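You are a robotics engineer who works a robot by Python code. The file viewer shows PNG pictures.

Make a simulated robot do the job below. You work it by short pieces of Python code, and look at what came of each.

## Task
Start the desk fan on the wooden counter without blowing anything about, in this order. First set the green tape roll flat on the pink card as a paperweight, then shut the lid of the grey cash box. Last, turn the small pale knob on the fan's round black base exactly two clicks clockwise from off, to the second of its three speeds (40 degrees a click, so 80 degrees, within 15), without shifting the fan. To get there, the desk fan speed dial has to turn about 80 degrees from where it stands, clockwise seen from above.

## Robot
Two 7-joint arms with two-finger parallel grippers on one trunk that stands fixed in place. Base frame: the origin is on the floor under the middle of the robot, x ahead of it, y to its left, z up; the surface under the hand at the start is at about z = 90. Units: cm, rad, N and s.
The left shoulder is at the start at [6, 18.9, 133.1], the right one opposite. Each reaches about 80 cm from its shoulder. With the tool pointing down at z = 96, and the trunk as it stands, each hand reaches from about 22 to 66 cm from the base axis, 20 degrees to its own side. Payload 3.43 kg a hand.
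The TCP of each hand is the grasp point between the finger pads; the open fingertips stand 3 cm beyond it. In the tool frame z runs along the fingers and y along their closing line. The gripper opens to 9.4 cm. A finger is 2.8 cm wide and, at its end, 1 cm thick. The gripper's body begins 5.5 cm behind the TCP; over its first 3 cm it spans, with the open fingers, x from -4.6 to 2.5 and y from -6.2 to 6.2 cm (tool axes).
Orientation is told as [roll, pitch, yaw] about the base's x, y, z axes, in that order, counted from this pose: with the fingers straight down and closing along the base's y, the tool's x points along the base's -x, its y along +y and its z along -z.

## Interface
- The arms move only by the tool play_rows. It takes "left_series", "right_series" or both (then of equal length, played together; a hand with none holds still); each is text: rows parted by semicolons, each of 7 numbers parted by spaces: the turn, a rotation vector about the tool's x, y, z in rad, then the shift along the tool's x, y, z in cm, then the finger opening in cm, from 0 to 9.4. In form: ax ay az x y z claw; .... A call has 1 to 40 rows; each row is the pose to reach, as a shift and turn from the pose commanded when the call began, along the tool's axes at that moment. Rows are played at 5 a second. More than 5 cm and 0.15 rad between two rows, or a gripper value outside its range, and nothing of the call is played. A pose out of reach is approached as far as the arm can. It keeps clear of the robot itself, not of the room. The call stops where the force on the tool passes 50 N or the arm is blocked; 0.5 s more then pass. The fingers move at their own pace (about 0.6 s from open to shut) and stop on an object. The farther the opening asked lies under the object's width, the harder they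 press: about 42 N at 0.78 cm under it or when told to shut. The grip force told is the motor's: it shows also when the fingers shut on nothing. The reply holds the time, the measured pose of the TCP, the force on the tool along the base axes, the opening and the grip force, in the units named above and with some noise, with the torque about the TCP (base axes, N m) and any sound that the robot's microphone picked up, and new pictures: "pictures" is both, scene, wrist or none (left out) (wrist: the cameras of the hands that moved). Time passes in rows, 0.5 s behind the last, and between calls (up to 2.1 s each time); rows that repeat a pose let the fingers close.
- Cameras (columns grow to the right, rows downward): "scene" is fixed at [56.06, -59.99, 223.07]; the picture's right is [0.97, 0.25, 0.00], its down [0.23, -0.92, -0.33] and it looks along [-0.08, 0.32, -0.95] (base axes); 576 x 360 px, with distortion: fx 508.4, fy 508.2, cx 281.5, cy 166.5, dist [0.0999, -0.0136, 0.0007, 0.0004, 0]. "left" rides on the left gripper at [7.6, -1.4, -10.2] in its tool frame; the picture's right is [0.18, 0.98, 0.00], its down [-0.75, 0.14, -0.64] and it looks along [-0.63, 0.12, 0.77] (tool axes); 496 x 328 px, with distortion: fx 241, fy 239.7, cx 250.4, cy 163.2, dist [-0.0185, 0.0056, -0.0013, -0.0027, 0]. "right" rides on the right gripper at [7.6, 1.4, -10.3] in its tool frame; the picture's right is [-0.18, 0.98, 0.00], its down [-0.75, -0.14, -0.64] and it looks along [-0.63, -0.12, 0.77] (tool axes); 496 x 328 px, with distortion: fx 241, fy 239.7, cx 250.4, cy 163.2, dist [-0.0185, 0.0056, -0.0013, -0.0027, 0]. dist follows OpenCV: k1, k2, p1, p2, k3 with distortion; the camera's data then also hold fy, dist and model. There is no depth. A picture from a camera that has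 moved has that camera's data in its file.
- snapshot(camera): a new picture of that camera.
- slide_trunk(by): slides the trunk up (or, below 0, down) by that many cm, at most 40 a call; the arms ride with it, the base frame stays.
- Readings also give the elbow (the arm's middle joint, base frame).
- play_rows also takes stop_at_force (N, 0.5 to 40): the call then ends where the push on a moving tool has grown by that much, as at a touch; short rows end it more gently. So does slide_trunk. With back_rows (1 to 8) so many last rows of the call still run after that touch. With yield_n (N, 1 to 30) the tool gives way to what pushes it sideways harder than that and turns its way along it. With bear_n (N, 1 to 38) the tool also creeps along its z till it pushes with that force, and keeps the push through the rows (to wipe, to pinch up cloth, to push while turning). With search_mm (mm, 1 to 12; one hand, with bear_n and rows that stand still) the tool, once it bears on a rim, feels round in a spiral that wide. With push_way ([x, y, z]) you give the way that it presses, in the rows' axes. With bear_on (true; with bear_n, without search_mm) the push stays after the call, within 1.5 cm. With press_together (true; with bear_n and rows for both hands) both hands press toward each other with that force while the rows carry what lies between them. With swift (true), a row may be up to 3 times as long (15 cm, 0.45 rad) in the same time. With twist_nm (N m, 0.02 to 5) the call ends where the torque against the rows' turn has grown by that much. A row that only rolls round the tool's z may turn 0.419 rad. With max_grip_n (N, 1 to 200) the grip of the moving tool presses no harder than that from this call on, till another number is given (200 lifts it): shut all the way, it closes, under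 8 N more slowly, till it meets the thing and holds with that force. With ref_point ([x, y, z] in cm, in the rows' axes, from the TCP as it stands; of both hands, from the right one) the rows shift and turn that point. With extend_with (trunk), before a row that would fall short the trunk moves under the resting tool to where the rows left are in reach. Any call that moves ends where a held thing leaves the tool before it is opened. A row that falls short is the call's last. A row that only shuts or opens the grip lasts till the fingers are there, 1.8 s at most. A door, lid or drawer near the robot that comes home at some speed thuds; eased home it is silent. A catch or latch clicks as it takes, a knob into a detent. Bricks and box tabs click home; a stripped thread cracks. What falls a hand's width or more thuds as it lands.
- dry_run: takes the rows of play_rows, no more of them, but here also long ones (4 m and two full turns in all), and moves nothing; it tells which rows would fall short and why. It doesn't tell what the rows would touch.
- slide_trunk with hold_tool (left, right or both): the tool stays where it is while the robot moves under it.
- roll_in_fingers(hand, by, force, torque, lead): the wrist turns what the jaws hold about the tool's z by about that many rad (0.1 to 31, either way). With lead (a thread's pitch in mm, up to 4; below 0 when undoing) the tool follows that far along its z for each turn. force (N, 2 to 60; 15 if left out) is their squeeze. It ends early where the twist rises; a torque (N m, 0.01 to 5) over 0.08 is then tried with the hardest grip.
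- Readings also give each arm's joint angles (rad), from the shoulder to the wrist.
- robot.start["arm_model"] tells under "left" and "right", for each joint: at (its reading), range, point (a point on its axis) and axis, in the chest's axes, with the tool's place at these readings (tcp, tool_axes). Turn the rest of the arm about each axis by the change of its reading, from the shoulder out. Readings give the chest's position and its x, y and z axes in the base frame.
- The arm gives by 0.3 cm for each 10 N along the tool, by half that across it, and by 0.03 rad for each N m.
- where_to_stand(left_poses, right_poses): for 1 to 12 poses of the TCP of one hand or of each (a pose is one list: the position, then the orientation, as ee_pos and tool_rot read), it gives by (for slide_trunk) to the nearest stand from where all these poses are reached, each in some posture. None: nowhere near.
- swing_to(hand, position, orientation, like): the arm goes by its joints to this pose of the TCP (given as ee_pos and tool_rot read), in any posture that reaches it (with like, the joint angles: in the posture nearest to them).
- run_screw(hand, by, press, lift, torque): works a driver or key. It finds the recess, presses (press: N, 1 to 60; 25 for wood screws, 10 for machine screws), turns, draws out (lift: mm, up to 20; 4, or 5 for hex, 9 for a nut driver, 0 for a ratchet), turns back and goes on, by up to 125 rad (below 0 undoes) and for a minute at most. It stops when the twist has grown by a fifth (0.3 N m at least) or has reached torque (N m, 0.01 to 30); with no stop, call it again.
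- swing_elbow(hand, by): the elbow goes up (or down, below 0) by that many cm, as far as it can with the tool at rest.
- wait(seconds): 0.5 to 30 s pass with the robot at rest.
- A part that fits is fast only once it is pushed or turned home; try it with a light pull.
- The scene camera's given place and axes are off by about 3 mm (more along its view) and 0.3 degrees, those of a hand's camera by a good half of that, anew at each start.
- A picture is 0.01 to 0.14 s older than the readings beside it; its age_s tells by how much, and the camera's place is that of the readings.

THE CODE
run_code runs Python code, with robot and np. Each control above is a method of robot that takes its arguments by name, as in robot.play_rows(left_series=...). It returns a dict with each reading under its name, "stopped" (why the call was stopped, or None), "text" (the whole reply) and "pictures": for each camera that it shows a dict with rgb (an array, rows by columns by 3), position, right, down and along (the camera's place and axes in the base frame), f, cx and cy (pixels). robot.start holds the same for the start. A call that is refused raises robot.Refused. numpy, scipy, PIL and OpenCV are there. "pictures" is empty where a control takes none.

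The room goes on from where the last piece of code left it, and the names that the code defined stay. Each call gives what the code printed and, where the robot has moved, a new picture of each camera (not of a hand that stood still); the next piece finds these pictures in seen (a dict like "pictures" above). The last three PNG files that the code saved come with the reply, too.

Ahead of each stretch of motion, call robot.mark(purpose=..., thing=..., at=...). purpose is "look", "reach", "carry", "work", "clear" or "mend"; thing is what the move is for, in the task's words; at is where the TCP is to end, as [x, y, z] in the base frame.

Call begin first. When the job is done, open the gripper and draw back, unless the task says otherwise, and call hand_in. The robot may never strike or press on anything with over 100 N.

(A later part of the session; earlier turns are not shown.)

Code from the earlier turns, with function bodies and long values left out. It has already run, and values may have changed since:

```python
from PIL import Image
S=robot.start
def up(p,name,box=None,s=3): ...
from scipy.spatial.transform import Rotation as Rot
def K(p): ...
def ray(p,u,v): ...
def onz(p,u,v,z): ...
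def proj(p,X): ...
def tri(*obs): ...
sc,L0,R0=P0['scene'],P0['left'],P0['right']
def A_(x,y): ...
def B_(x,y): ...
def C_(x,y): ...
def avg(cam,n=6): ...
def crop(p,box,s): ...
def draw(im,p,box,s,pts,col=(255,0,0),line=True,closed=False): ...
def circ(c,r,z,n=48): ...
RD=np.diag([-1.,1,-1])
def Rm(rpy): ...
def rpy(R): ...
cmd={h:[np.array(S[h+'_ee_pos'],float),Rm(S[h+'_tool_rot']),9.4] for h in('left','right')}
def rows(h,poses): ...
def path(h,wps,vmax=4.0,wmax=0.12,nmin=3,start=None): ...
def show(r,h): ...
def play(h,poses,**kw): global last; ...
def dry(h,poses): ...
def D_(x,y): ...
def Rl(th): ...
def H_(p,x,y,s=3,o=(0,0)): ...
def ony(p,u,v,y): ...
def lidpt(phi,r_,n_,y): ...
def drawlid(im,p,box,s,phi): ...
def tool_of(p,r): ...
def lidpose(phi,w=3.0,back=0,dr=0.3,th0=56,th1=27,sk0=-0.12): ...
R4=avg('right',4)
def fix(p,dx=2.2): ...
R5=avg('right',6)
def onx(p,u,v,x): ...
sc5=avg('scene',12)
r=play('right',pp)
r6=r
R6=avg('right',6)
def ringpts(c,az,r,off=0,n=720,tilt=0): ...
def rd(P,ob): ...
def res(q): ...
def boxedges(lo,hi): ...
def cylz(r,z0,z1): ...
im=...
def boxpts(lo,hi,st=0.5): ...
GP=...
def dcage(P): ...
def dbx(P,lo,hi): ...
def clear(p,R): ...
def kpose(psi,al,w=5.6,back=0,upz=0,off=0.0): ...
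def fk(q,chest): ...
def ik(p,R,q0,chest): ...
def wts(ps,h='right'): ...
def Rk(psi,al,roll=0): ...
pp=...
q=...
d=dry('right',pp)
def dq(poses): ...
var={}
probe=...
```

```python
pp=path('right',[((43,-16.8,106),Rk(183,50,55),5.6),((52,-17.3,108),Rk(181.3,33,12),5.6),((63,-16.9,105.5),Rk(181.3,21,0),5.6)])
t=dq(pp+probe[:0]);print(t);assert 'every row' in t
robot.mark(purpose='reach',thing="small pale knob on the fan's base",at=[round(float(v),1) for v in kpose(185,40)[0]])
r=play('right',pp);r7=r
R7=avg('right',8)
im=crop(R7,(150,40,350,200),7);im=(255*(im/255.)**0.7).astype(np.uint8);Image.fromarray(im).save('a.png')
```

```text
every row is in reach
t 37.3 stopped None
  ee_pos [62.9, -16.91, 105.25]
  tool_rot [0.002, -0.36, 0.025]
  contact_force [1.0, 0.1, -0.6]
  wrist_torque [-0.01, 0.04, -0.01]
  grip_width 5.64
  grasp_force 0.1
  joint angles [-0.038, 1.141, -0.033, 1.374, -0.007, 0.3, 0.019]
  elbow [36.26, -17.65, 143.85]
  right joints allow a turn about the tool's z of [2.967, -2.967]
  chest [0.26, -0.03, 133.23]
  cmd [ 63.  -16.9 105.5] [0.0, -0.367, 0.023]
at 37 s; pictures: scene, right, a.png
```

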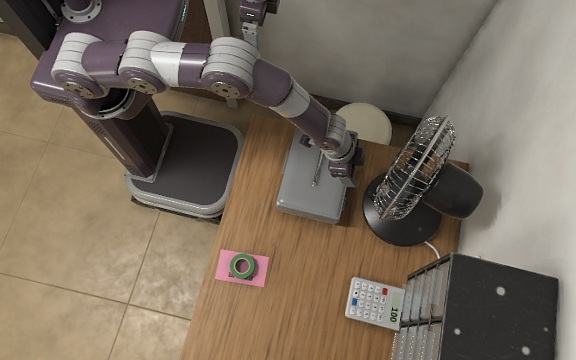

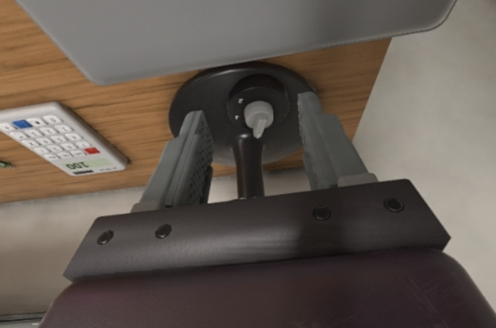

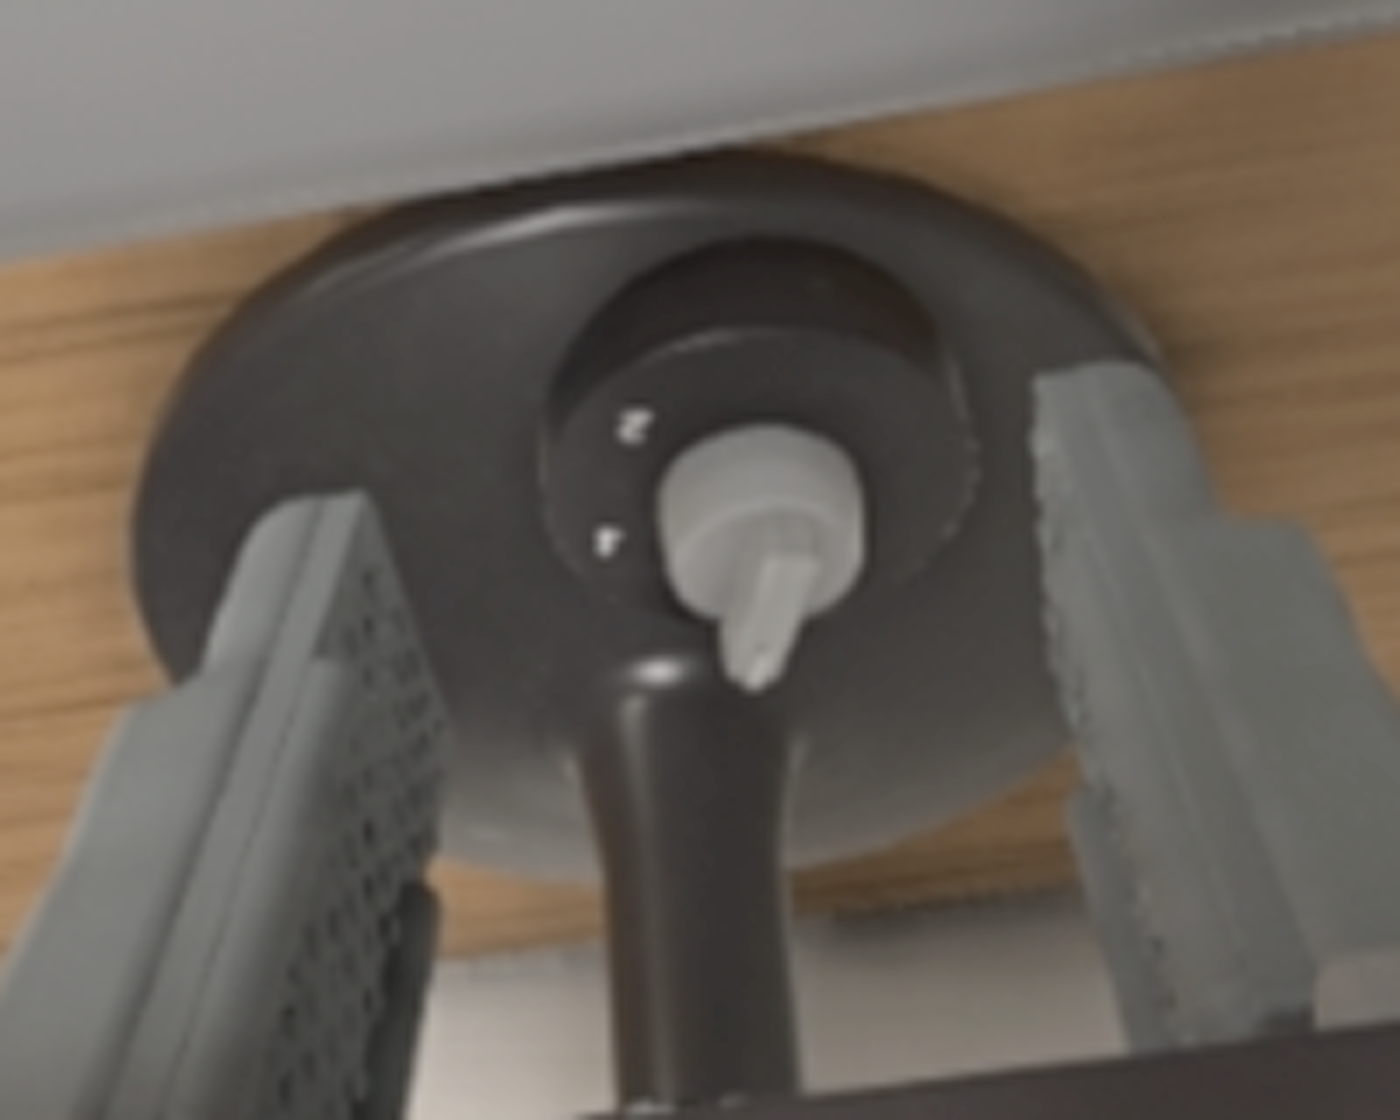

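```python
def E7(x,y): return H_(fix(R7),x,y,7,(150,40))
def E4(x,y): return H_(fix(R4),x,y,16,(290,20))
def ES(x,y): return H_(sc5,x,y,20,(358,168))
print('disc top centre',tri(E7(764,562),E4(290,385)),tri(E7(764,562),E4(290,385),ES(498,430)),tri(E7(764,562),ES(498,430)))
print('pointer',tri(E7(754,691),E4(490,395),H_(fix(R5),1153-720,373,16,(310,18))))
print('calc check',tri(A_(618,886),(fix(R7),22,124)),tri(A_(739,846),(fix(R7),92,151)))
def drawk(im,p,box,s,c,rk,z0,z1,z2,ang=159.8):
    draw(im,p,box,s,circ(c,rk,z0),(0,0,255));draw(im,p,box,s,circ(c,rk,z1));draw(im,p,box,s,circ(c,3.65,z0),(255,255,0))
    a=np.radians(ang);u=np.array([np.cos(a),np.sin(a)]);v=np.array([-u[1],u[0]])
    draw(im,p,box,s,[[*(np.array(c)+u*i*rk*.95+v*j*.42),z2] for i,j in [(1,1),(1,-1),(-1,-1),(-1,1)]],(0,255,0),closed=True)
ims=[]
for p,box,s in [(fix(R7),(224,80,294,150),8),(fix(R4),(290,22,330,62),14),(sc5,(363,170,403,210),14)]:
    im=crop(p,box,s);im=(255*(im/255.)**0.7).astype(np.uint8);drawk(im,p,box,s,(72.55,-16.55),1.68,93.7,95.1,96.1);ims.append(im)
Image.fromarray(np.hstack(ims)).save('a.png')
```

```text
disc top centre (array([ 73.16, -16.68,  94.81]), [0.18, 0.18]) (array([ 72.43, -16.64,  95.18]), [0.16, 0.32, 0.22]) (array([ 72.29, -16.82,  95.35]), [0.05, 0.05])
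pointer (array([ 74.49, -17.17,  96.28]), [0.13, 0.13, 0.06])
calc check (array([ 71.13, -45.93,  91.46]), [0.0, 0.0]) (array([ 77.91, -41.7 ,  91.86]), [0.02, 0.02])
at 37 s; pictures: a.png
```

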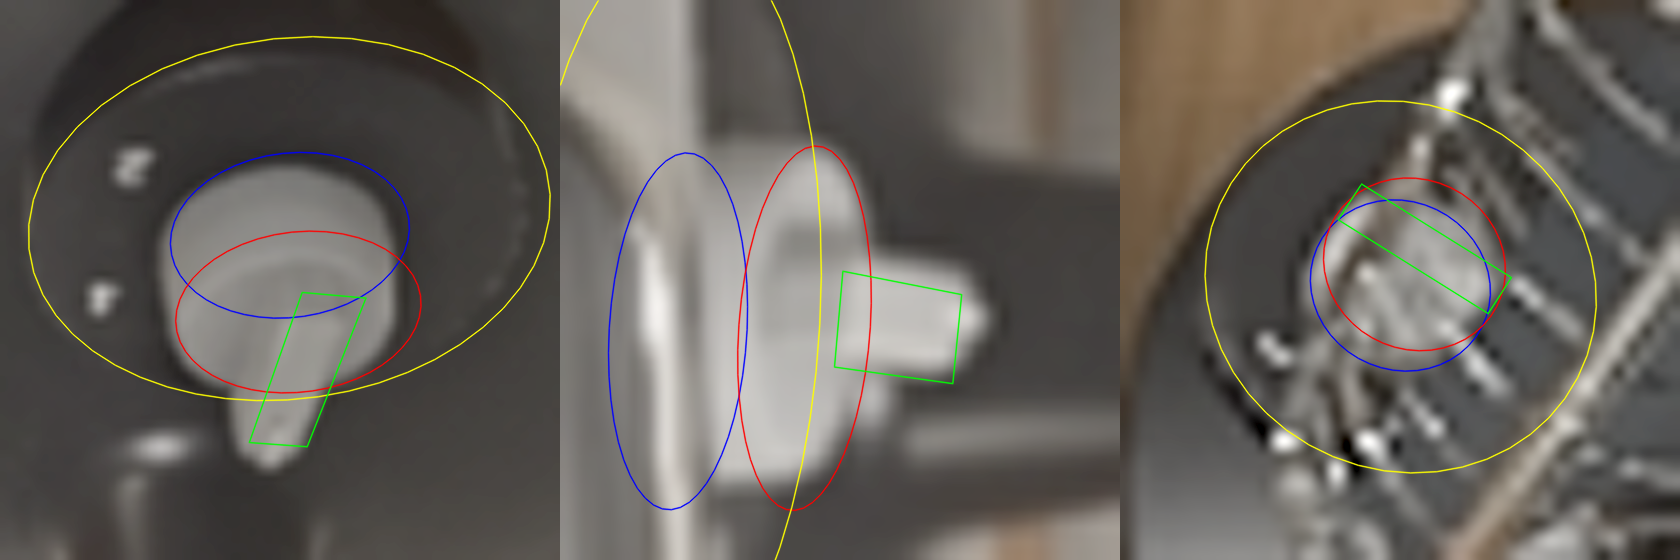

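```python
robot.mark(purpose='reach',thing="small pale knob on the fan's base",at=[round(float(v),1) for v in kpose(185,40)[0]])
r=robot.slide_trunk(by=-19,hold_tool='right');show(r,'right');r8=r
print(r['left_ee_pos'])
R8=avg('right',8)
```

```text
t 40.7 stopped None
  ee_pos [62.97, -16.83, 105.24]
  tool_rot [0.003, -0.363, 0.023]
  contact_force [-1.0, 0.1, 0.1]
  wrist_torque [0.0, -0.01, 0.0]
  grip_width 5.64
  grasp_force 0.1
  joint angles [-0.038, 0.834, -0.164, 1.428, -0.003, 0.681, 0.016]
  elbow [30.18, -18.09, 135.24]
  chest [0.15, -0.09, 114.18]
[34.82, 4.0, 107.56]
at 41 s; pictures: scene, left
```

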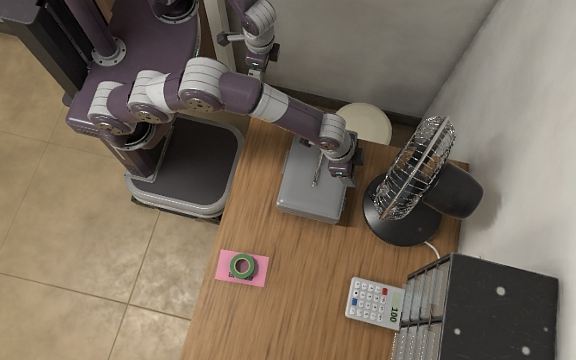

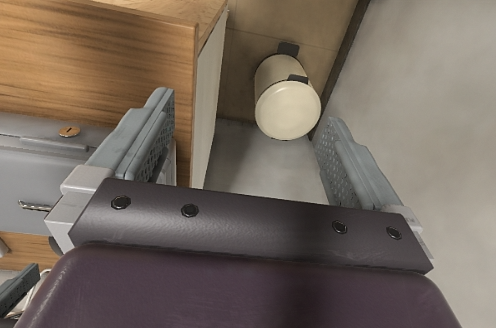

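```python
KN=np.array([72.65,-16.75]);ZL=94.05
def clear(p,R):
    W={k:p+v@R.T for k,v in GP.items()}
    c={k:dcage(v) for k,v in W.items()};b={k:min(dbx(v,(46.4,-28.3,90),(63.4,-3.5,98.15)),dbx(v,(54.0,-21,90),(55.8,-10,99.6))) for k,v in W.items()}
    k1=min(c,key=lambda k:c[k][0]);k2=min(c,key=lambda k:c[k][1]);k3=min(b,key=b.get)
    return 'cage %.1f(%s) cyl %.1f(%s) box %.1f(%s)'%(c[k1][0],k1,c[k2][1],k2,b[k3],k3)
c0=cmd['right']
pp=path('right',[kpose(184,39,5.6,back=5.5,off=1.2),kpose(184,40,5.6,back=2.8,off=0.5)],vmax=2.5,wmax=0.1)
for p,R,_ in pp+[kpose(s,40,off=0.2) for s in (184,170,160,144)]: print(p,clear(p,R))
t=dq(pp+[kpose(s,40,off=0.2) for s in np.linspace(184,140,12)]);print(t)
assert 'every row' in dq(pp)
r=play('right',pp);r9=r
R9=avg('right',8)
box=(190,50,320,170);im=crop(R9,box,9);im=(255*(im/255.)**0.7).astype(np.uint8);drawk(im,fix(R9),box,9,KN,1.6,93.7,95.05,96.1);Image.fromarray(im).save('a.png')
```

```text
[ 63.19 -16.94 105.32] cage 5.2(bump) cyl 5.2(bump) box 10.3(body)
[ 63.69 -17.01 104.84] cage 5.1(bump) cyl 5.1(bump) box 9.7(body)
[ 64.6  -17.09 103.98] cage 4.7(bump) cyl 4.7(bump) box 8.7(cam)
[ 65.75 -17.12 102.9 ] cage 4.3(bump) cyl 4.2(bump) box 6.5(cam)
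[ 66.99 -17.13 101.74] cage 3.8(bump) cyl 3.4(body) box 4.2(cam)
[ 68.24 -17.08 100.57] cage 2.9(bump) cyl 2.4(body) box 2.8(cam)
[ 69.13 -17.01  99.74] cage 2.3(bump) cyl 1.6(body) box 1.9(cam)
[ 69.5  -16.97  99.39] cage 2.1(bump) cyl 1.3(body) box 1.6(cam)
[ 71.6  -16.82  97.25] cage 0.9(bump) cyl -0.5(bump) box 0.6(cam)
[ 71.61 -16.57  97.25] cage 1.3(bump) cyl 0.0(bump) box 0.8(cam)
[ 71.66 -16.39  97.25] cage 1.5(bump) cyl 0.3(bump) box 0.8(cam)
[ 71.8  -16.13  97.25] cage 1.1(bump) cyl -0.2(bump) box 0.8(cam)
every row is in reach
t 42.6 stopped None
  ee_pos [69.35, -16.75, 98.98]
  tool_rot [0.005, -0.687, 0.071]
  contact_force [-0.2, 0.3, 0.1]
  wrist_torque [0.02, 0.02, -0.02]
  grip_width 5.64
  grasp_force 0.0
  joint angles [-0.021, 0.97, -0.073, 1.398, 0.229, 0.164, -0.264]
  elbow [33.47, -18.22, 130.42]
  right joints allow a turn about the tool's z of [3.316, -2.793]
  chest [0.17, -0.09, 114.18]
  cmd [ 69.5  -16.97  99.39] [-0.0, -0.698, 0.07]
at 43 s; pictures: scene, right, a.png
```

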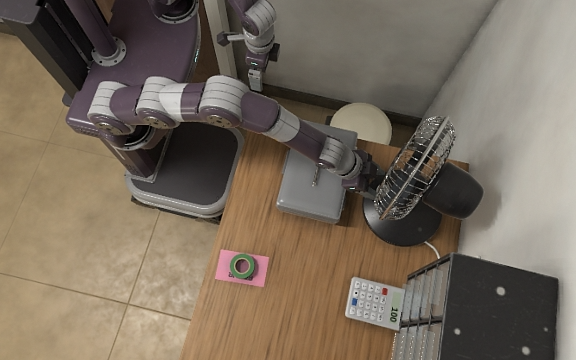

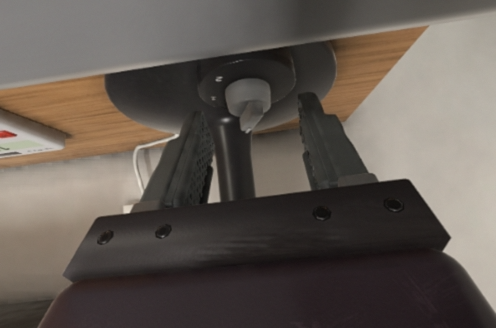

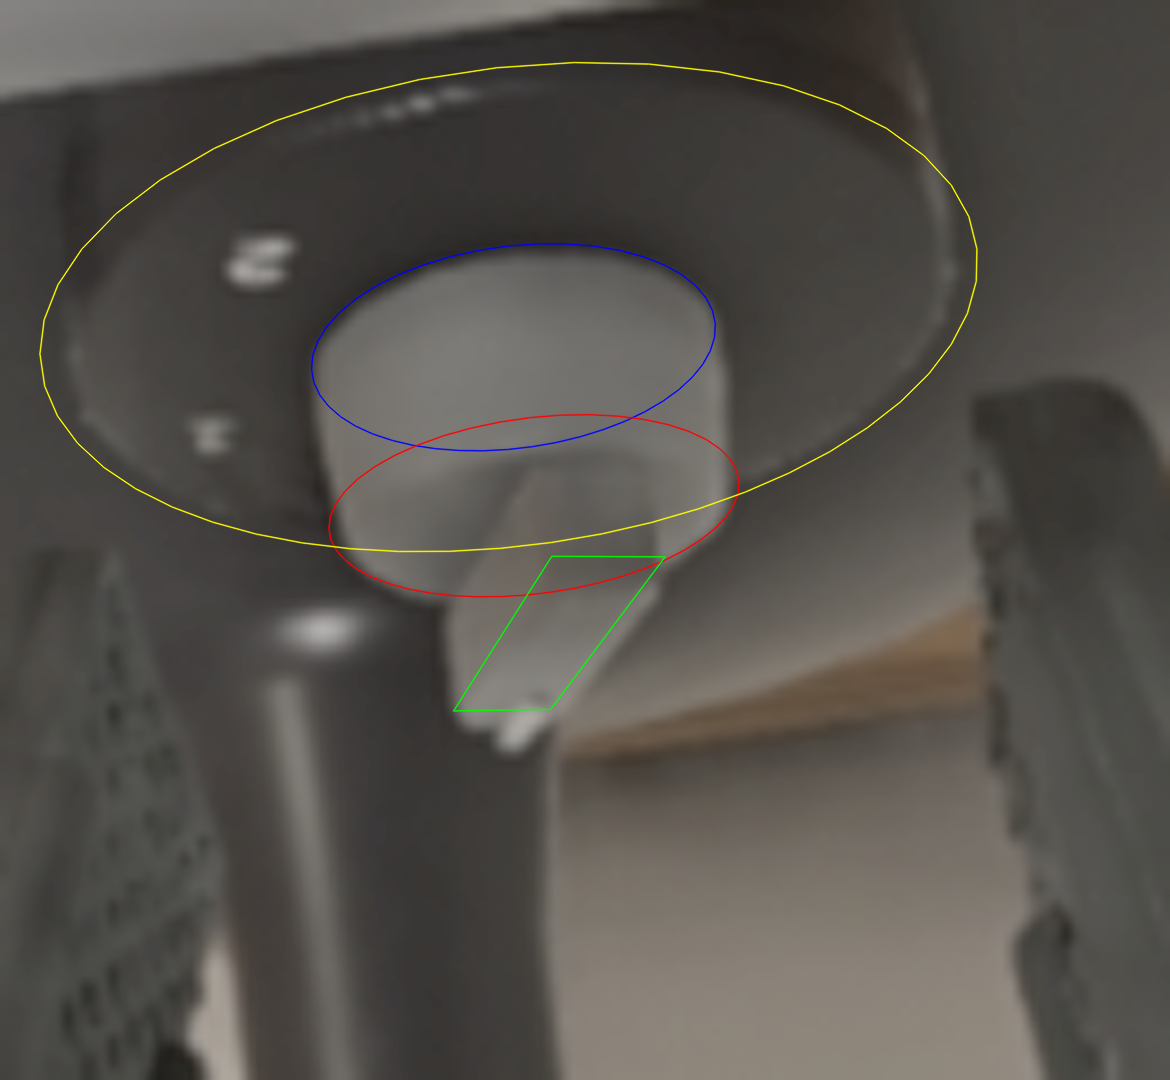

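```python
def E9(x,y): return H_(fix(R9),x,y,9,(190,50))
s=robot.snapshot(camera='right');print(s.keys())
print('2',tri(E7(634,426),E9(260,261)));print('1',tri(E7(606,542),E9(211,436)),tri(E7(606,542),E9(211,436),E4(355,490)))
print('pointer',tri(E7(754,690),E9(511,751)),tri(E7(754,690),E9(511,751),E4(490,395),H_(fix(R5),1153-720,373,16,(310,18))))
print('fin near top +y',tri(E7(822,560),E9(660,590)),tri(E7(822,560),E9(660,590),E4(335,318)))
print('calc red',tri(A_(739,846),(fix(R7),92,151),(fix(R9),2,134)))
ims=[]
for p,box,s in [(R8,(234,90,284,145),14),(R9,(213,65,283,142),10)]:
    im=crop(p,box,s).astype(float);im=np.clip((im-40)/(im.max()-40),0,1)*255;ims.append(im.astype(np.uint8))
Image.fromarray(np.hstack(ims)).save('a.png')
def toolpose(p):
    A=np.array([p['right'],p['down'],p['along']]);U,_,V=np.linalg.svd(A.T@CAx);R=U@V;return np.array(p['position'])-R@cT,R
Rs=[];cs=[]
for p,r_ in [(R0,S),(R6,r6),(R7,r7),(R8,r8),(R9,r9)]:
    R_=Rm(r_['right_tool_rot']);Rs.append(np.array([p['right'],p['down'],p['along']])@R_);cs.append(R_.T@(p['position']-np.array(r_['right_ee_pos'])))
CAx=np.mean(Rs,0);cT=np.mean(cs,0);print(np.array(cs));print(np.round(CAx,4).tolist())
p_,R_=toolpose(R9);print(p_,np.round(rpy(R_),3).tolist())
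```

```text
dict_keys(['stopped', 'text', 'taken', 'pictures'])
2 (array([ 70.62, -18.39,  93.8 ]), [0.03, 0.03])
1 (array([ 73.22, -19.36,  93.7 ]), [0.04, 0.04]) (array([ 72.6 , -18.61,  94.73]), [0.72, 0.82, 1.51])
pointer (array([ 74.11, -17.25,  96.46]), [0.0, 0.0]) (array([ 74.51, -17.2 ,  96.28]), [0.12, 0.08, 0.15, 0.05])
fin near top +y (array([ 71.22, -15.88,  96.4 ]), [0.02, 0.02]) (array([ 72.01, -15.8 ,  95.91]), [0.15, 0.18, 0.16])
calc red (array([ 77.94, -41.7 ,  91.79]), [0.03, 0.06, 0.05])
[[  7.52   1.52 -10.33]
 [  7.87   1.47 -10.2 ]
 [  7.63   1.62 -10.43]
 [  7.58   1.57 -10.52]
 [  7.51   1.45 -10.37]]
[[-0.1838, 0.983, -0.0006], [-0.7544, -0.1415, -0.641], [-0.6301, -0.1174, 0.7675]]
[ 69.44 -16.86  99.04] [0.005, -0.687, 0.068]
at 43 s; pictures: a.png
```

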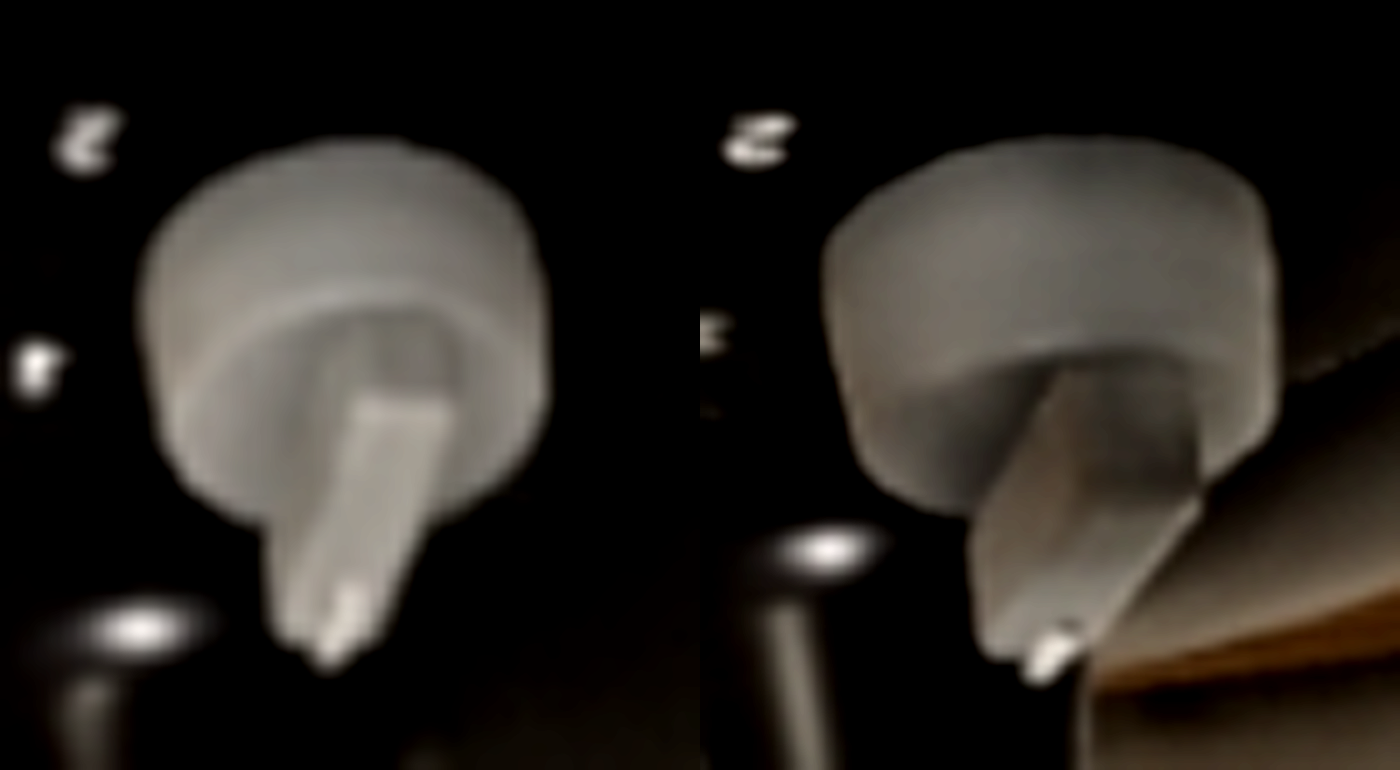

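```python
KN=np.array([72.62,-16.76]);ZL=94.2;AL=40.5
cmd['right']=[np.array([69.42,-16.85,99.07]),Rm([0.004,-0.689,0.069]),5.6]
pp=path('right',[kpose(184,AL,4.6,off=0.15)],vmax=0.8,wmax=0.1)
print(clear(*pp[-1][:2]))
robot.mark(purpose='reach',thing="small pale knob on the fan's base",at=[round(float(v),1) for v in pp[-1][0]])
r=play('right',pp,stop_at_force=3);r10=r
R10=avg('right',8);p_,R_=toolpose(R10);print(p_,np.round(rpy(R_),3).tolist())
def kview(P,name,ang=159.8):
    box=(190,55,320,175);im=crop(P,box,8);im=(255*(im/255.)**0.6).astype(np.uint8);drawk(im,fix(P),box,8,KN,1.6,93.72,95.25,96.35,ang);Image.fromarray(im).save(name)
kview(R10,'a.png')
```

```text
cage 0.9(bump) cyl -0.4(bump) box 0.6(cam)
t 44.3 stopped None
  ee_pos [71.4, -16.8, 97.12]
  tool_rot [0.003, -0.709, 0.069]
  contact_force [0.0, -0.2, -0.8]
  wrist_torque [0.03, 0.02, -0.01]
  grip_width 4.7
  grasp_force 0.0
  joint angles [-0.019, 1.07, -0.086, 1.285, 0.225, 0.168, -0.262]
  elbow [35.09, -18.12, 127.94]
  right joints allow a turn about the tool's z of [3.142, -2.793]
  chest [0.18, -0.09, 114.18]
  cmd [ 71.59 -16.83  97.39] [0.0, -0.707, 0.07]
[ 71.55 -16.84  97.23] [0.001, -0.709, 0.072]
at 44 s; pictures: scene, right, a.png
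```

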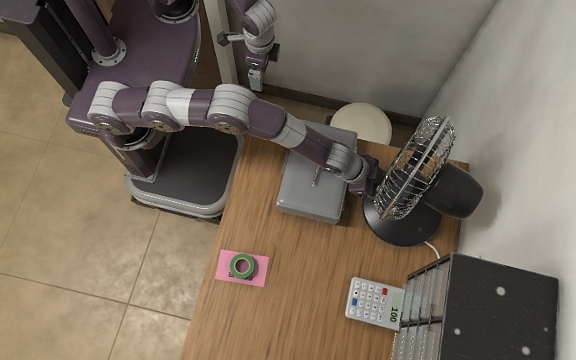

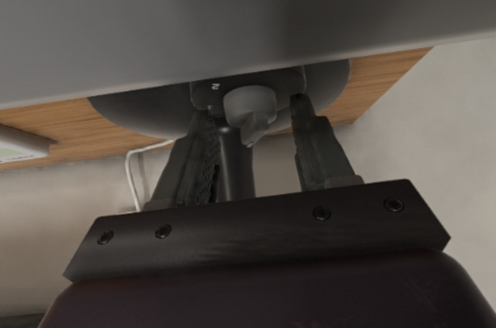

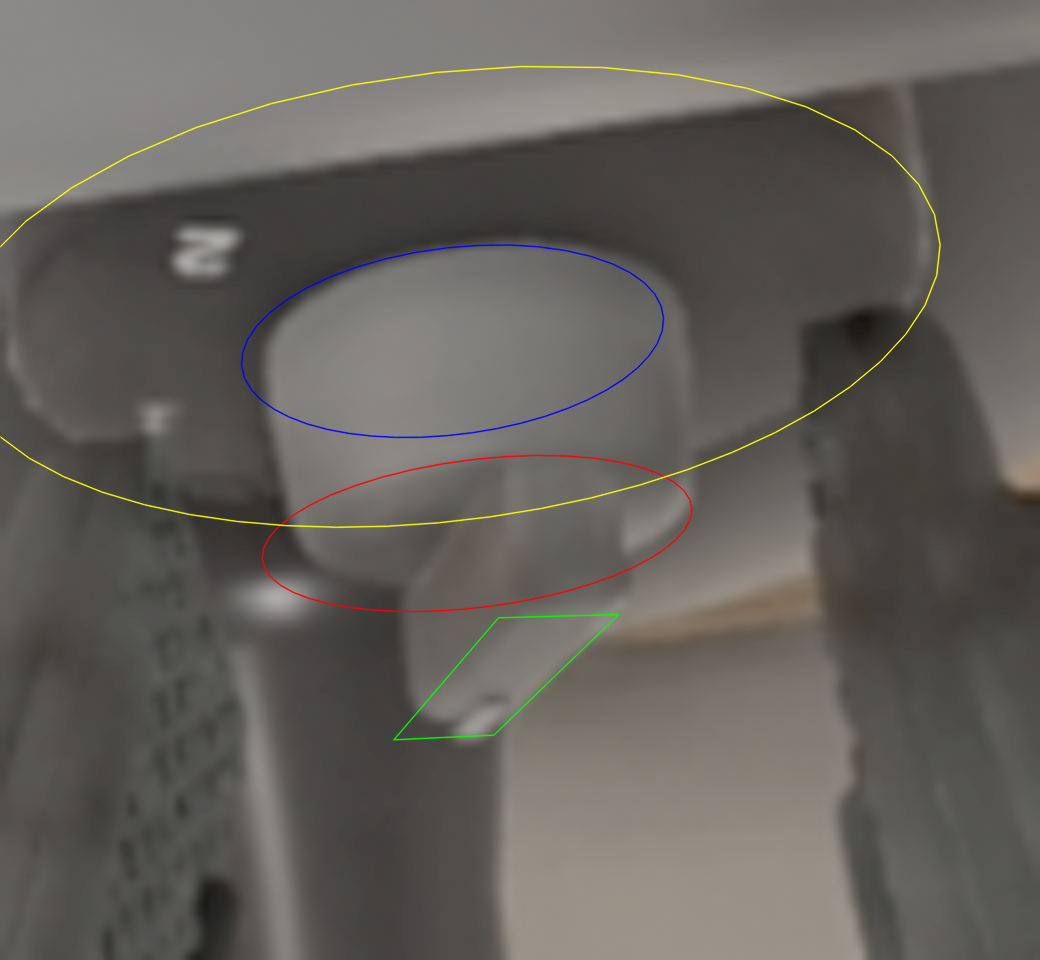

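```python
sc10=avg('scene',6)
p0,R_,_=cmd['right']
r=play('right',[(p0,R_,0.0)]*2,max_grip_n=14)
R11=avg('right',6);kview(R11,'a.png')
```

```text
t 46.1 stopped None
  ee_pos [71.39, -16.79, 97.16]
  tool_rot [0.001, -0.711, 0.075]
  contact_force [1.1, -0.9, 1.5]
  wrist_torque [-0.04, -0.04, 0.0]
  grip_width 3.04
  grasp_force 12.4
  joint angles [-0.021, 1.068, -0.086, 1.288, 0.201, 0.162, -0.237]
  elbow [35.12, -18.25, 127.83]
  left_mean force [0.21, -0.02, -0.09]
  right_mean force [0.2, -0.06, 0.09]
  right joints allow a turn about the tool's z of [3.142, -2.793]
  chest [0.17, -0.11, 114.18]
  cmd [ 71.59 -16.83  97.39] [0.0, -0.707, 0.07]
at 46 s; pictures: scene, right, a.png
```

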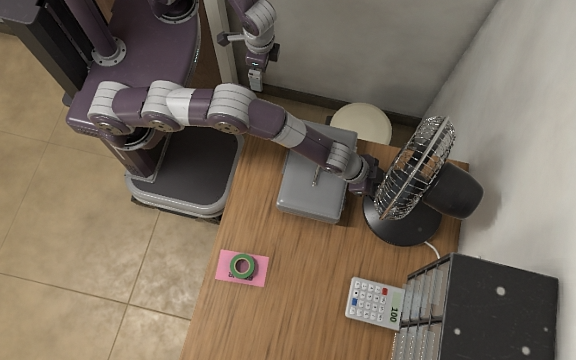

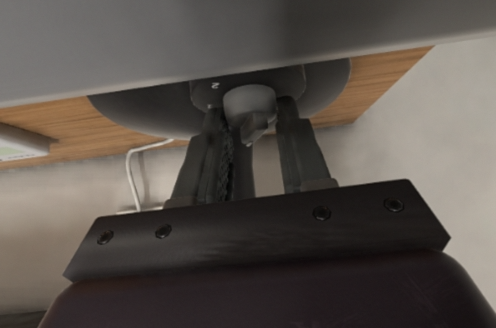

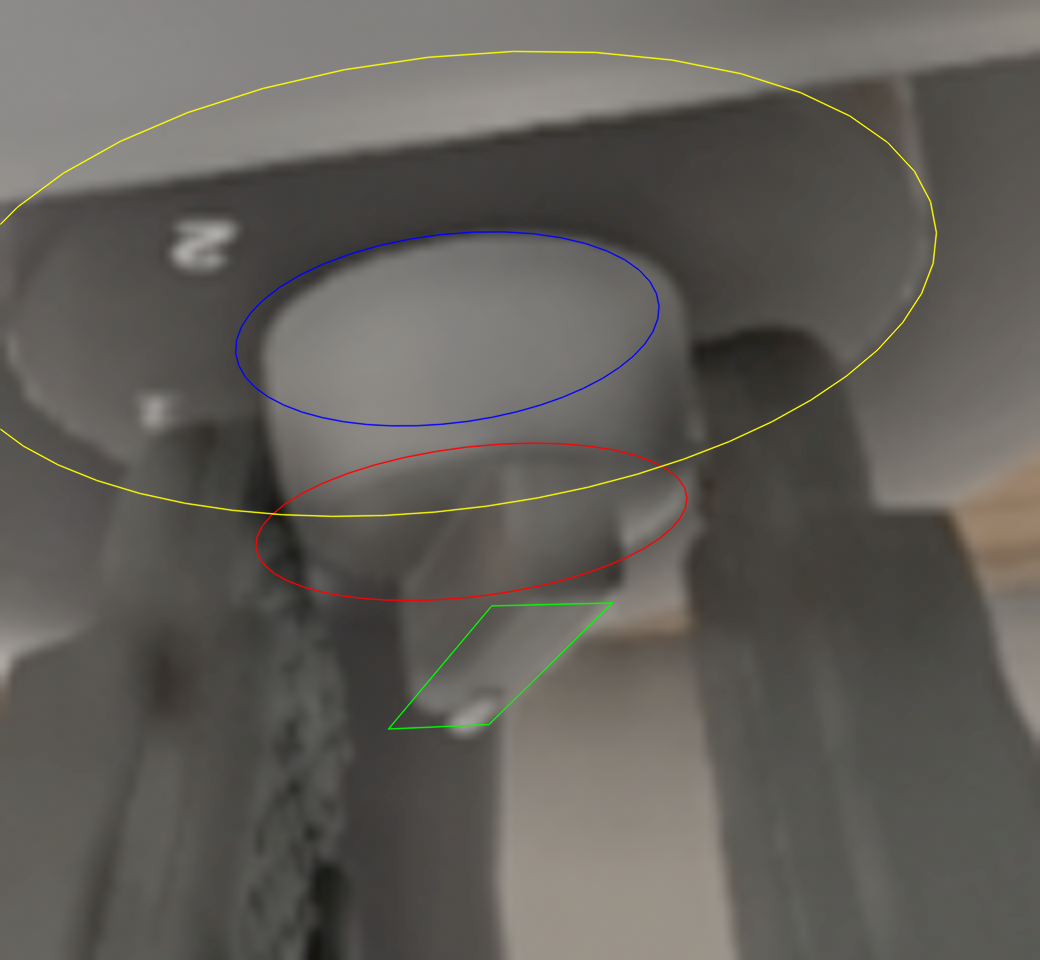

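```python
def about(pose,c,deg,w):
    Rz=Rot.from_euler('z',np.radians(deg)).as_matrix();c=np.array([c[0],c[1],0.]);return (c+Rz@(pose[0]-c),Rz@pose[1],w)
def ease(n):
    v=np.minimum(1,np.minimum(np.arange(n)+1,n-np.arange(n))/3.);return np.cumsum(v)/v.sum()
KC=KN+np.array([0.08,0.0]);G0=tuple(cmd['right'])
pp=[about(G0,KC,-40.5*u,0.0) for u in ease(12)]
t=dq(pp);print(t);assert 'every row' in t
robot.mark(purpose='work',thing="small pale knob on the fan's base",at=[round(float(v),1) for v in pp[-1][0]])
r=play('right',pp,stop_at_force=7)
R12=avg('right',6);kview(R12,'a.png',119.8)
```

```text
every row is in reach
t 48.8 stopped None
  ee_pos [71.81, -16.06, 97.45]
  tool_rot [0.006, -0.704, -0.635]
  contact_force [1.6, 0.7, -0.4]
  wrist_torque [0.04, 0.01, 0.02]
  grip_width 3.04
  grasp_force 12.2
  joint angles [-0.192, 1.182, -0.04, 0.951, -0.822, 0.702, 1.379]
  elbow [35.76, -12.84, 123.78]
  right joints allow a turn about the tool's z of [1.571, -4.363]
  chest [0.23, 0.08, 114.22]
  cmd [ 71.81 -16.09  97.39] [0.0, -0.707, -0.637]
at 52 s; pictures: scene, right, a.png
```

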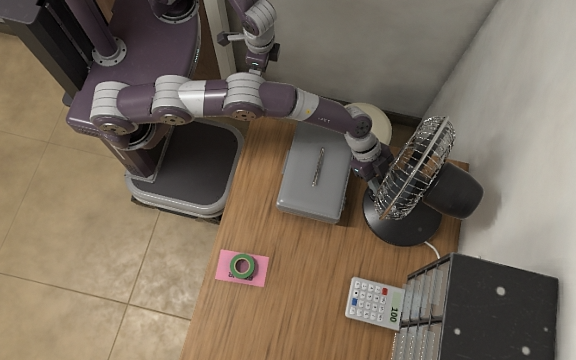

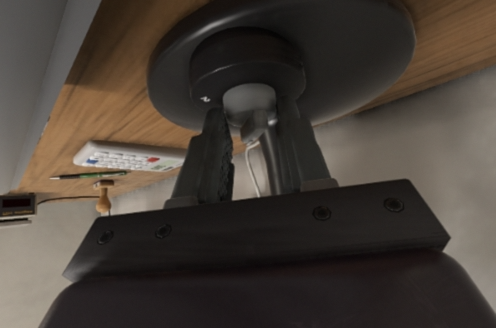

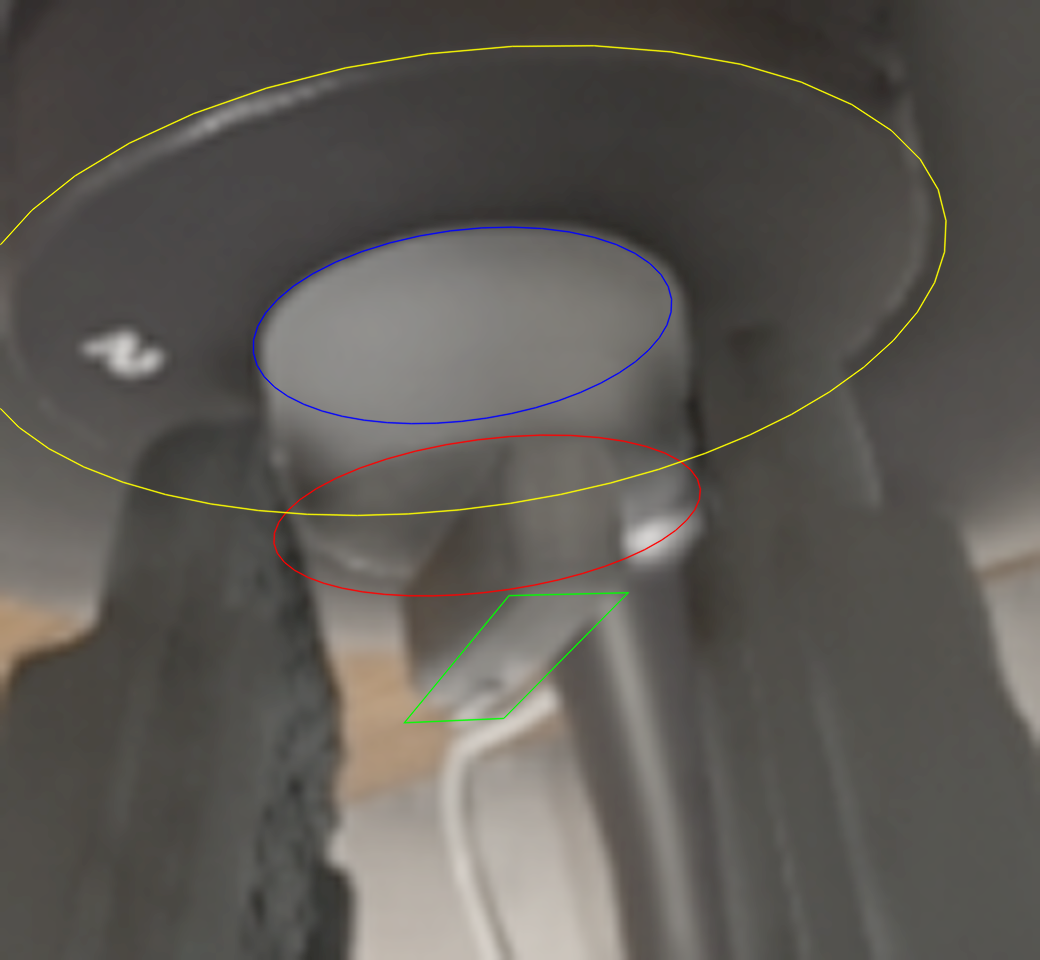

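```python
print([l for l in r['text'].split('\n') if 'heard' in l or 'sound' in l])
G1=tuple(cmd['right'])
pp=[about(G0,KC,-40.5,4.8)]+[about(G0,KC,-40.5*(1-u),4.8) for u in ease(9)]
t=dq(pp);print(t);assert 'every row' in t
robot.mark(purpose='reach',thing="small pale knob on the fan's base",at=[round(float(v),1) for v in pp[-1][0]])
r=play('right',pp,stop_at_force=7)
R13=avg('right',6);kview(R13,'a.png',119.8);sc13=avg('scene',6)
Image.fromarray(np.hstack([(255*(crop(p,(355,110,495,255),5)/255.)**0.6).astype(np.uint8) for p in (sc10,sc13)])).save('b.png')
```

```text
[]
every row is in reach
t 56.6 stopped None
  ee_pos [71.62, -16.9, 97.44]
  tool_rot [-0.004, -0.707, 0.079]
  contact_force [0.0, -0.6, 0.5]
  wrist_torque [-0.01, 0.02, 0.0]
  grip_width 4.85
  grasp_force 0.2
  joint angles [-0.021, 1.075, -0.096, 1.285, 0.195, 0.173, -0.237]
  elbow [35.43, -18.34, 127.92]
  right joints allow a turn about the tool's z of [3.142, -2.793]
  chest [0.21, -0.08, 114.2]
  cmd [ 71.59 -16.83  97.39] [0.0, -0.707, 0.07]
at 62 s; pictures: scene, right, a.png, b.png
```

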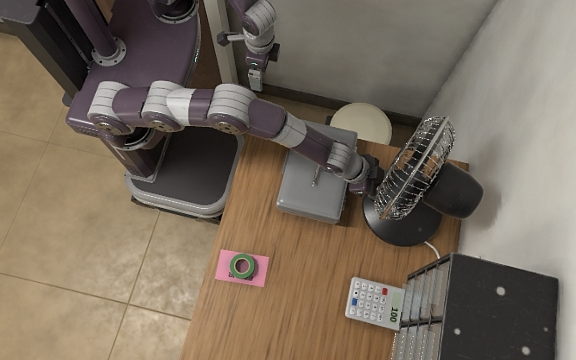

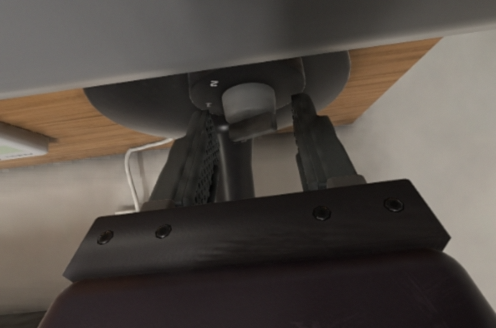

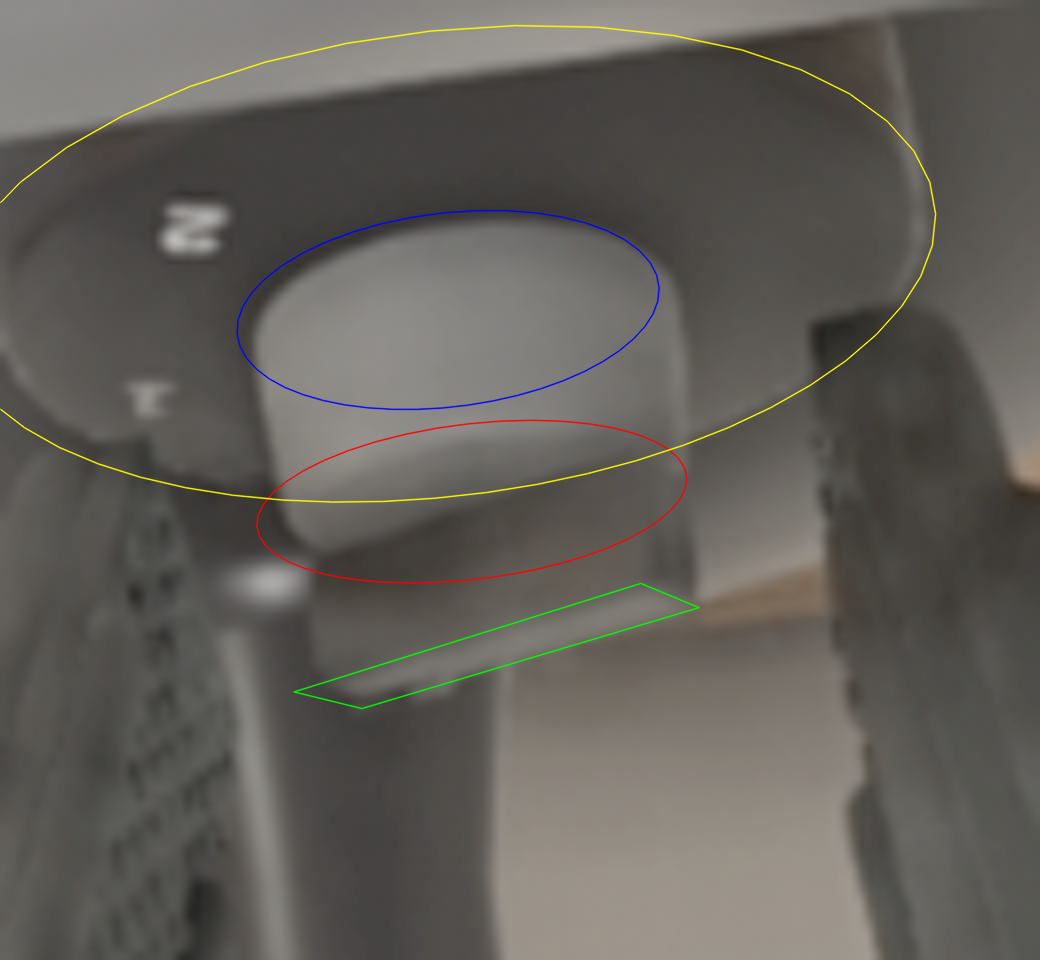

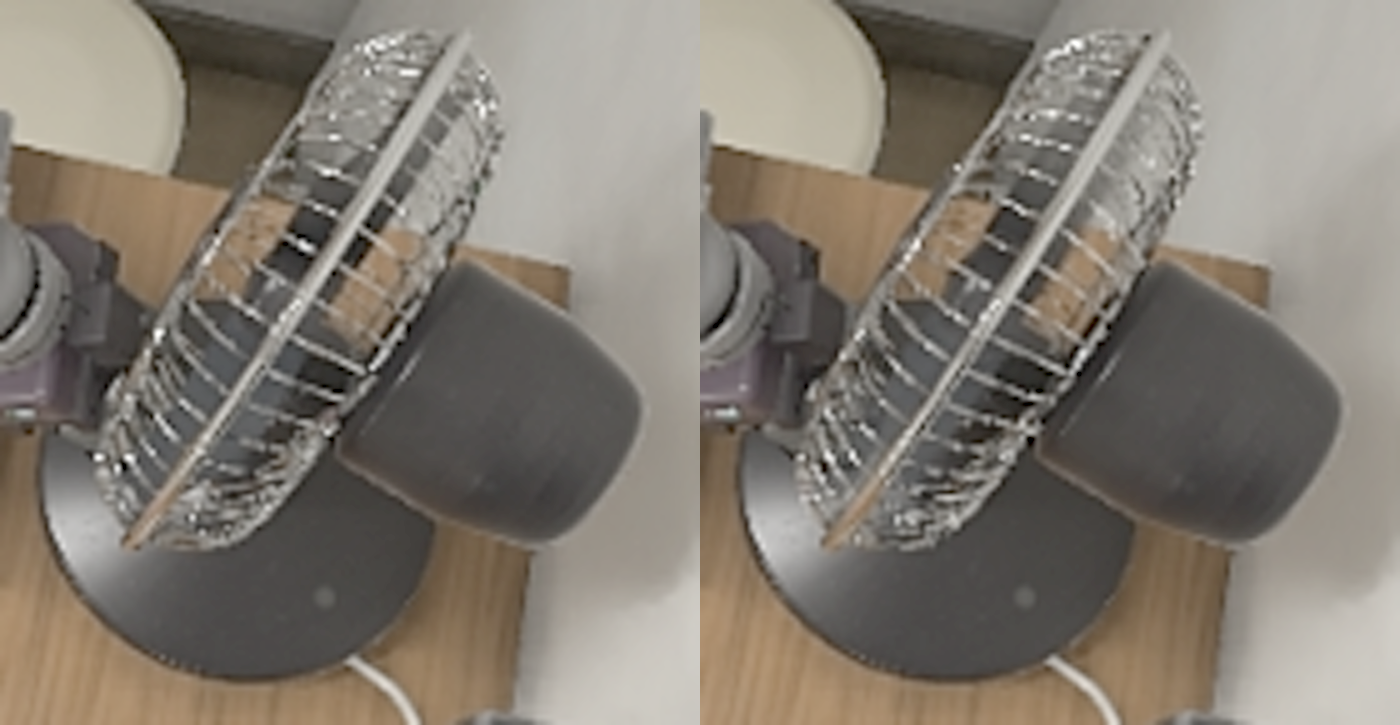

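```python
G0=tuple(cmd['right'])
pp=[about(G0,KC,-40*u,0.0) for u in ease(12)]
robot.mark(purpose='work',thing="small pale knob on the fan's base",at=[round(float(v),1) for v in pp[-1][0]])
r=play('right',[(G0[0],G0[1],0.0)]*2,max_grip_n=14,pictures='wrist');R14=r['pictures']['right']
kview(R14,'a.png',119.8)
if 2.8<r['right_grip_width']<3.4 and np.linalg.norm(r['right_contact_force'])<5:
    r=play('right',pp,stop_at_force=7)
    R15=avg('right',4);kview(R15,'b.png',79.8)
```

```text
t 64.8 stopped None
  ee_pos [71.64, -16.92, 97.44]
  tool_rot [0.002, -0.709, 0.072]
  contact_force [-0.4, -1.2, 1.4]
  wrist_torque [-0.02, -0.04, -0.02]
  grip_width 3.13
  grasp_force 12.2
  joint angles [-0.019, 1.073, -0.094, 1.285, 0.211, 0.173, -0.25]
  elbow [35.43, -18.34, 127.92]
  left_mean force [-0.07, 0.17, 0.12]
  right_mean force [0.06, -0.35, 0.27]
  right joints allow a turn about the tool's z of [3.142, -2.793]
  chest [0.21, -0.11, 114.2]
  cmd [ 71.59 -16.83  97.39] [0.0, -0.707, 0.07]
t 68.1 stopped None
  ee_pos [71.88, -16.03, 97.54]
  tool_rot [0.003, -0.707, -0.628]
  contact_force [0.3, -0.2, 1.8]
  wrist_torque [0.02, 0.07, 0.0]
  grip_width 3.13
  grasp_force 11.9
  joint angles [-0.19, 1.194, -0.054, 0.949, -0.82, 0.7, 1.367]
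  elbow [35.88, -13.18, 123.45]
  right joints allow a turn about the tool's z of [1.571, -4.363]
  heard click
  chest [0.19, -0.05, 114.21]
  cmd [ 71.8  -16.1   97.39] [-0.0, -0.707, -0.628]
at 70 s; pictures: scene, right, a.png, b.png
```

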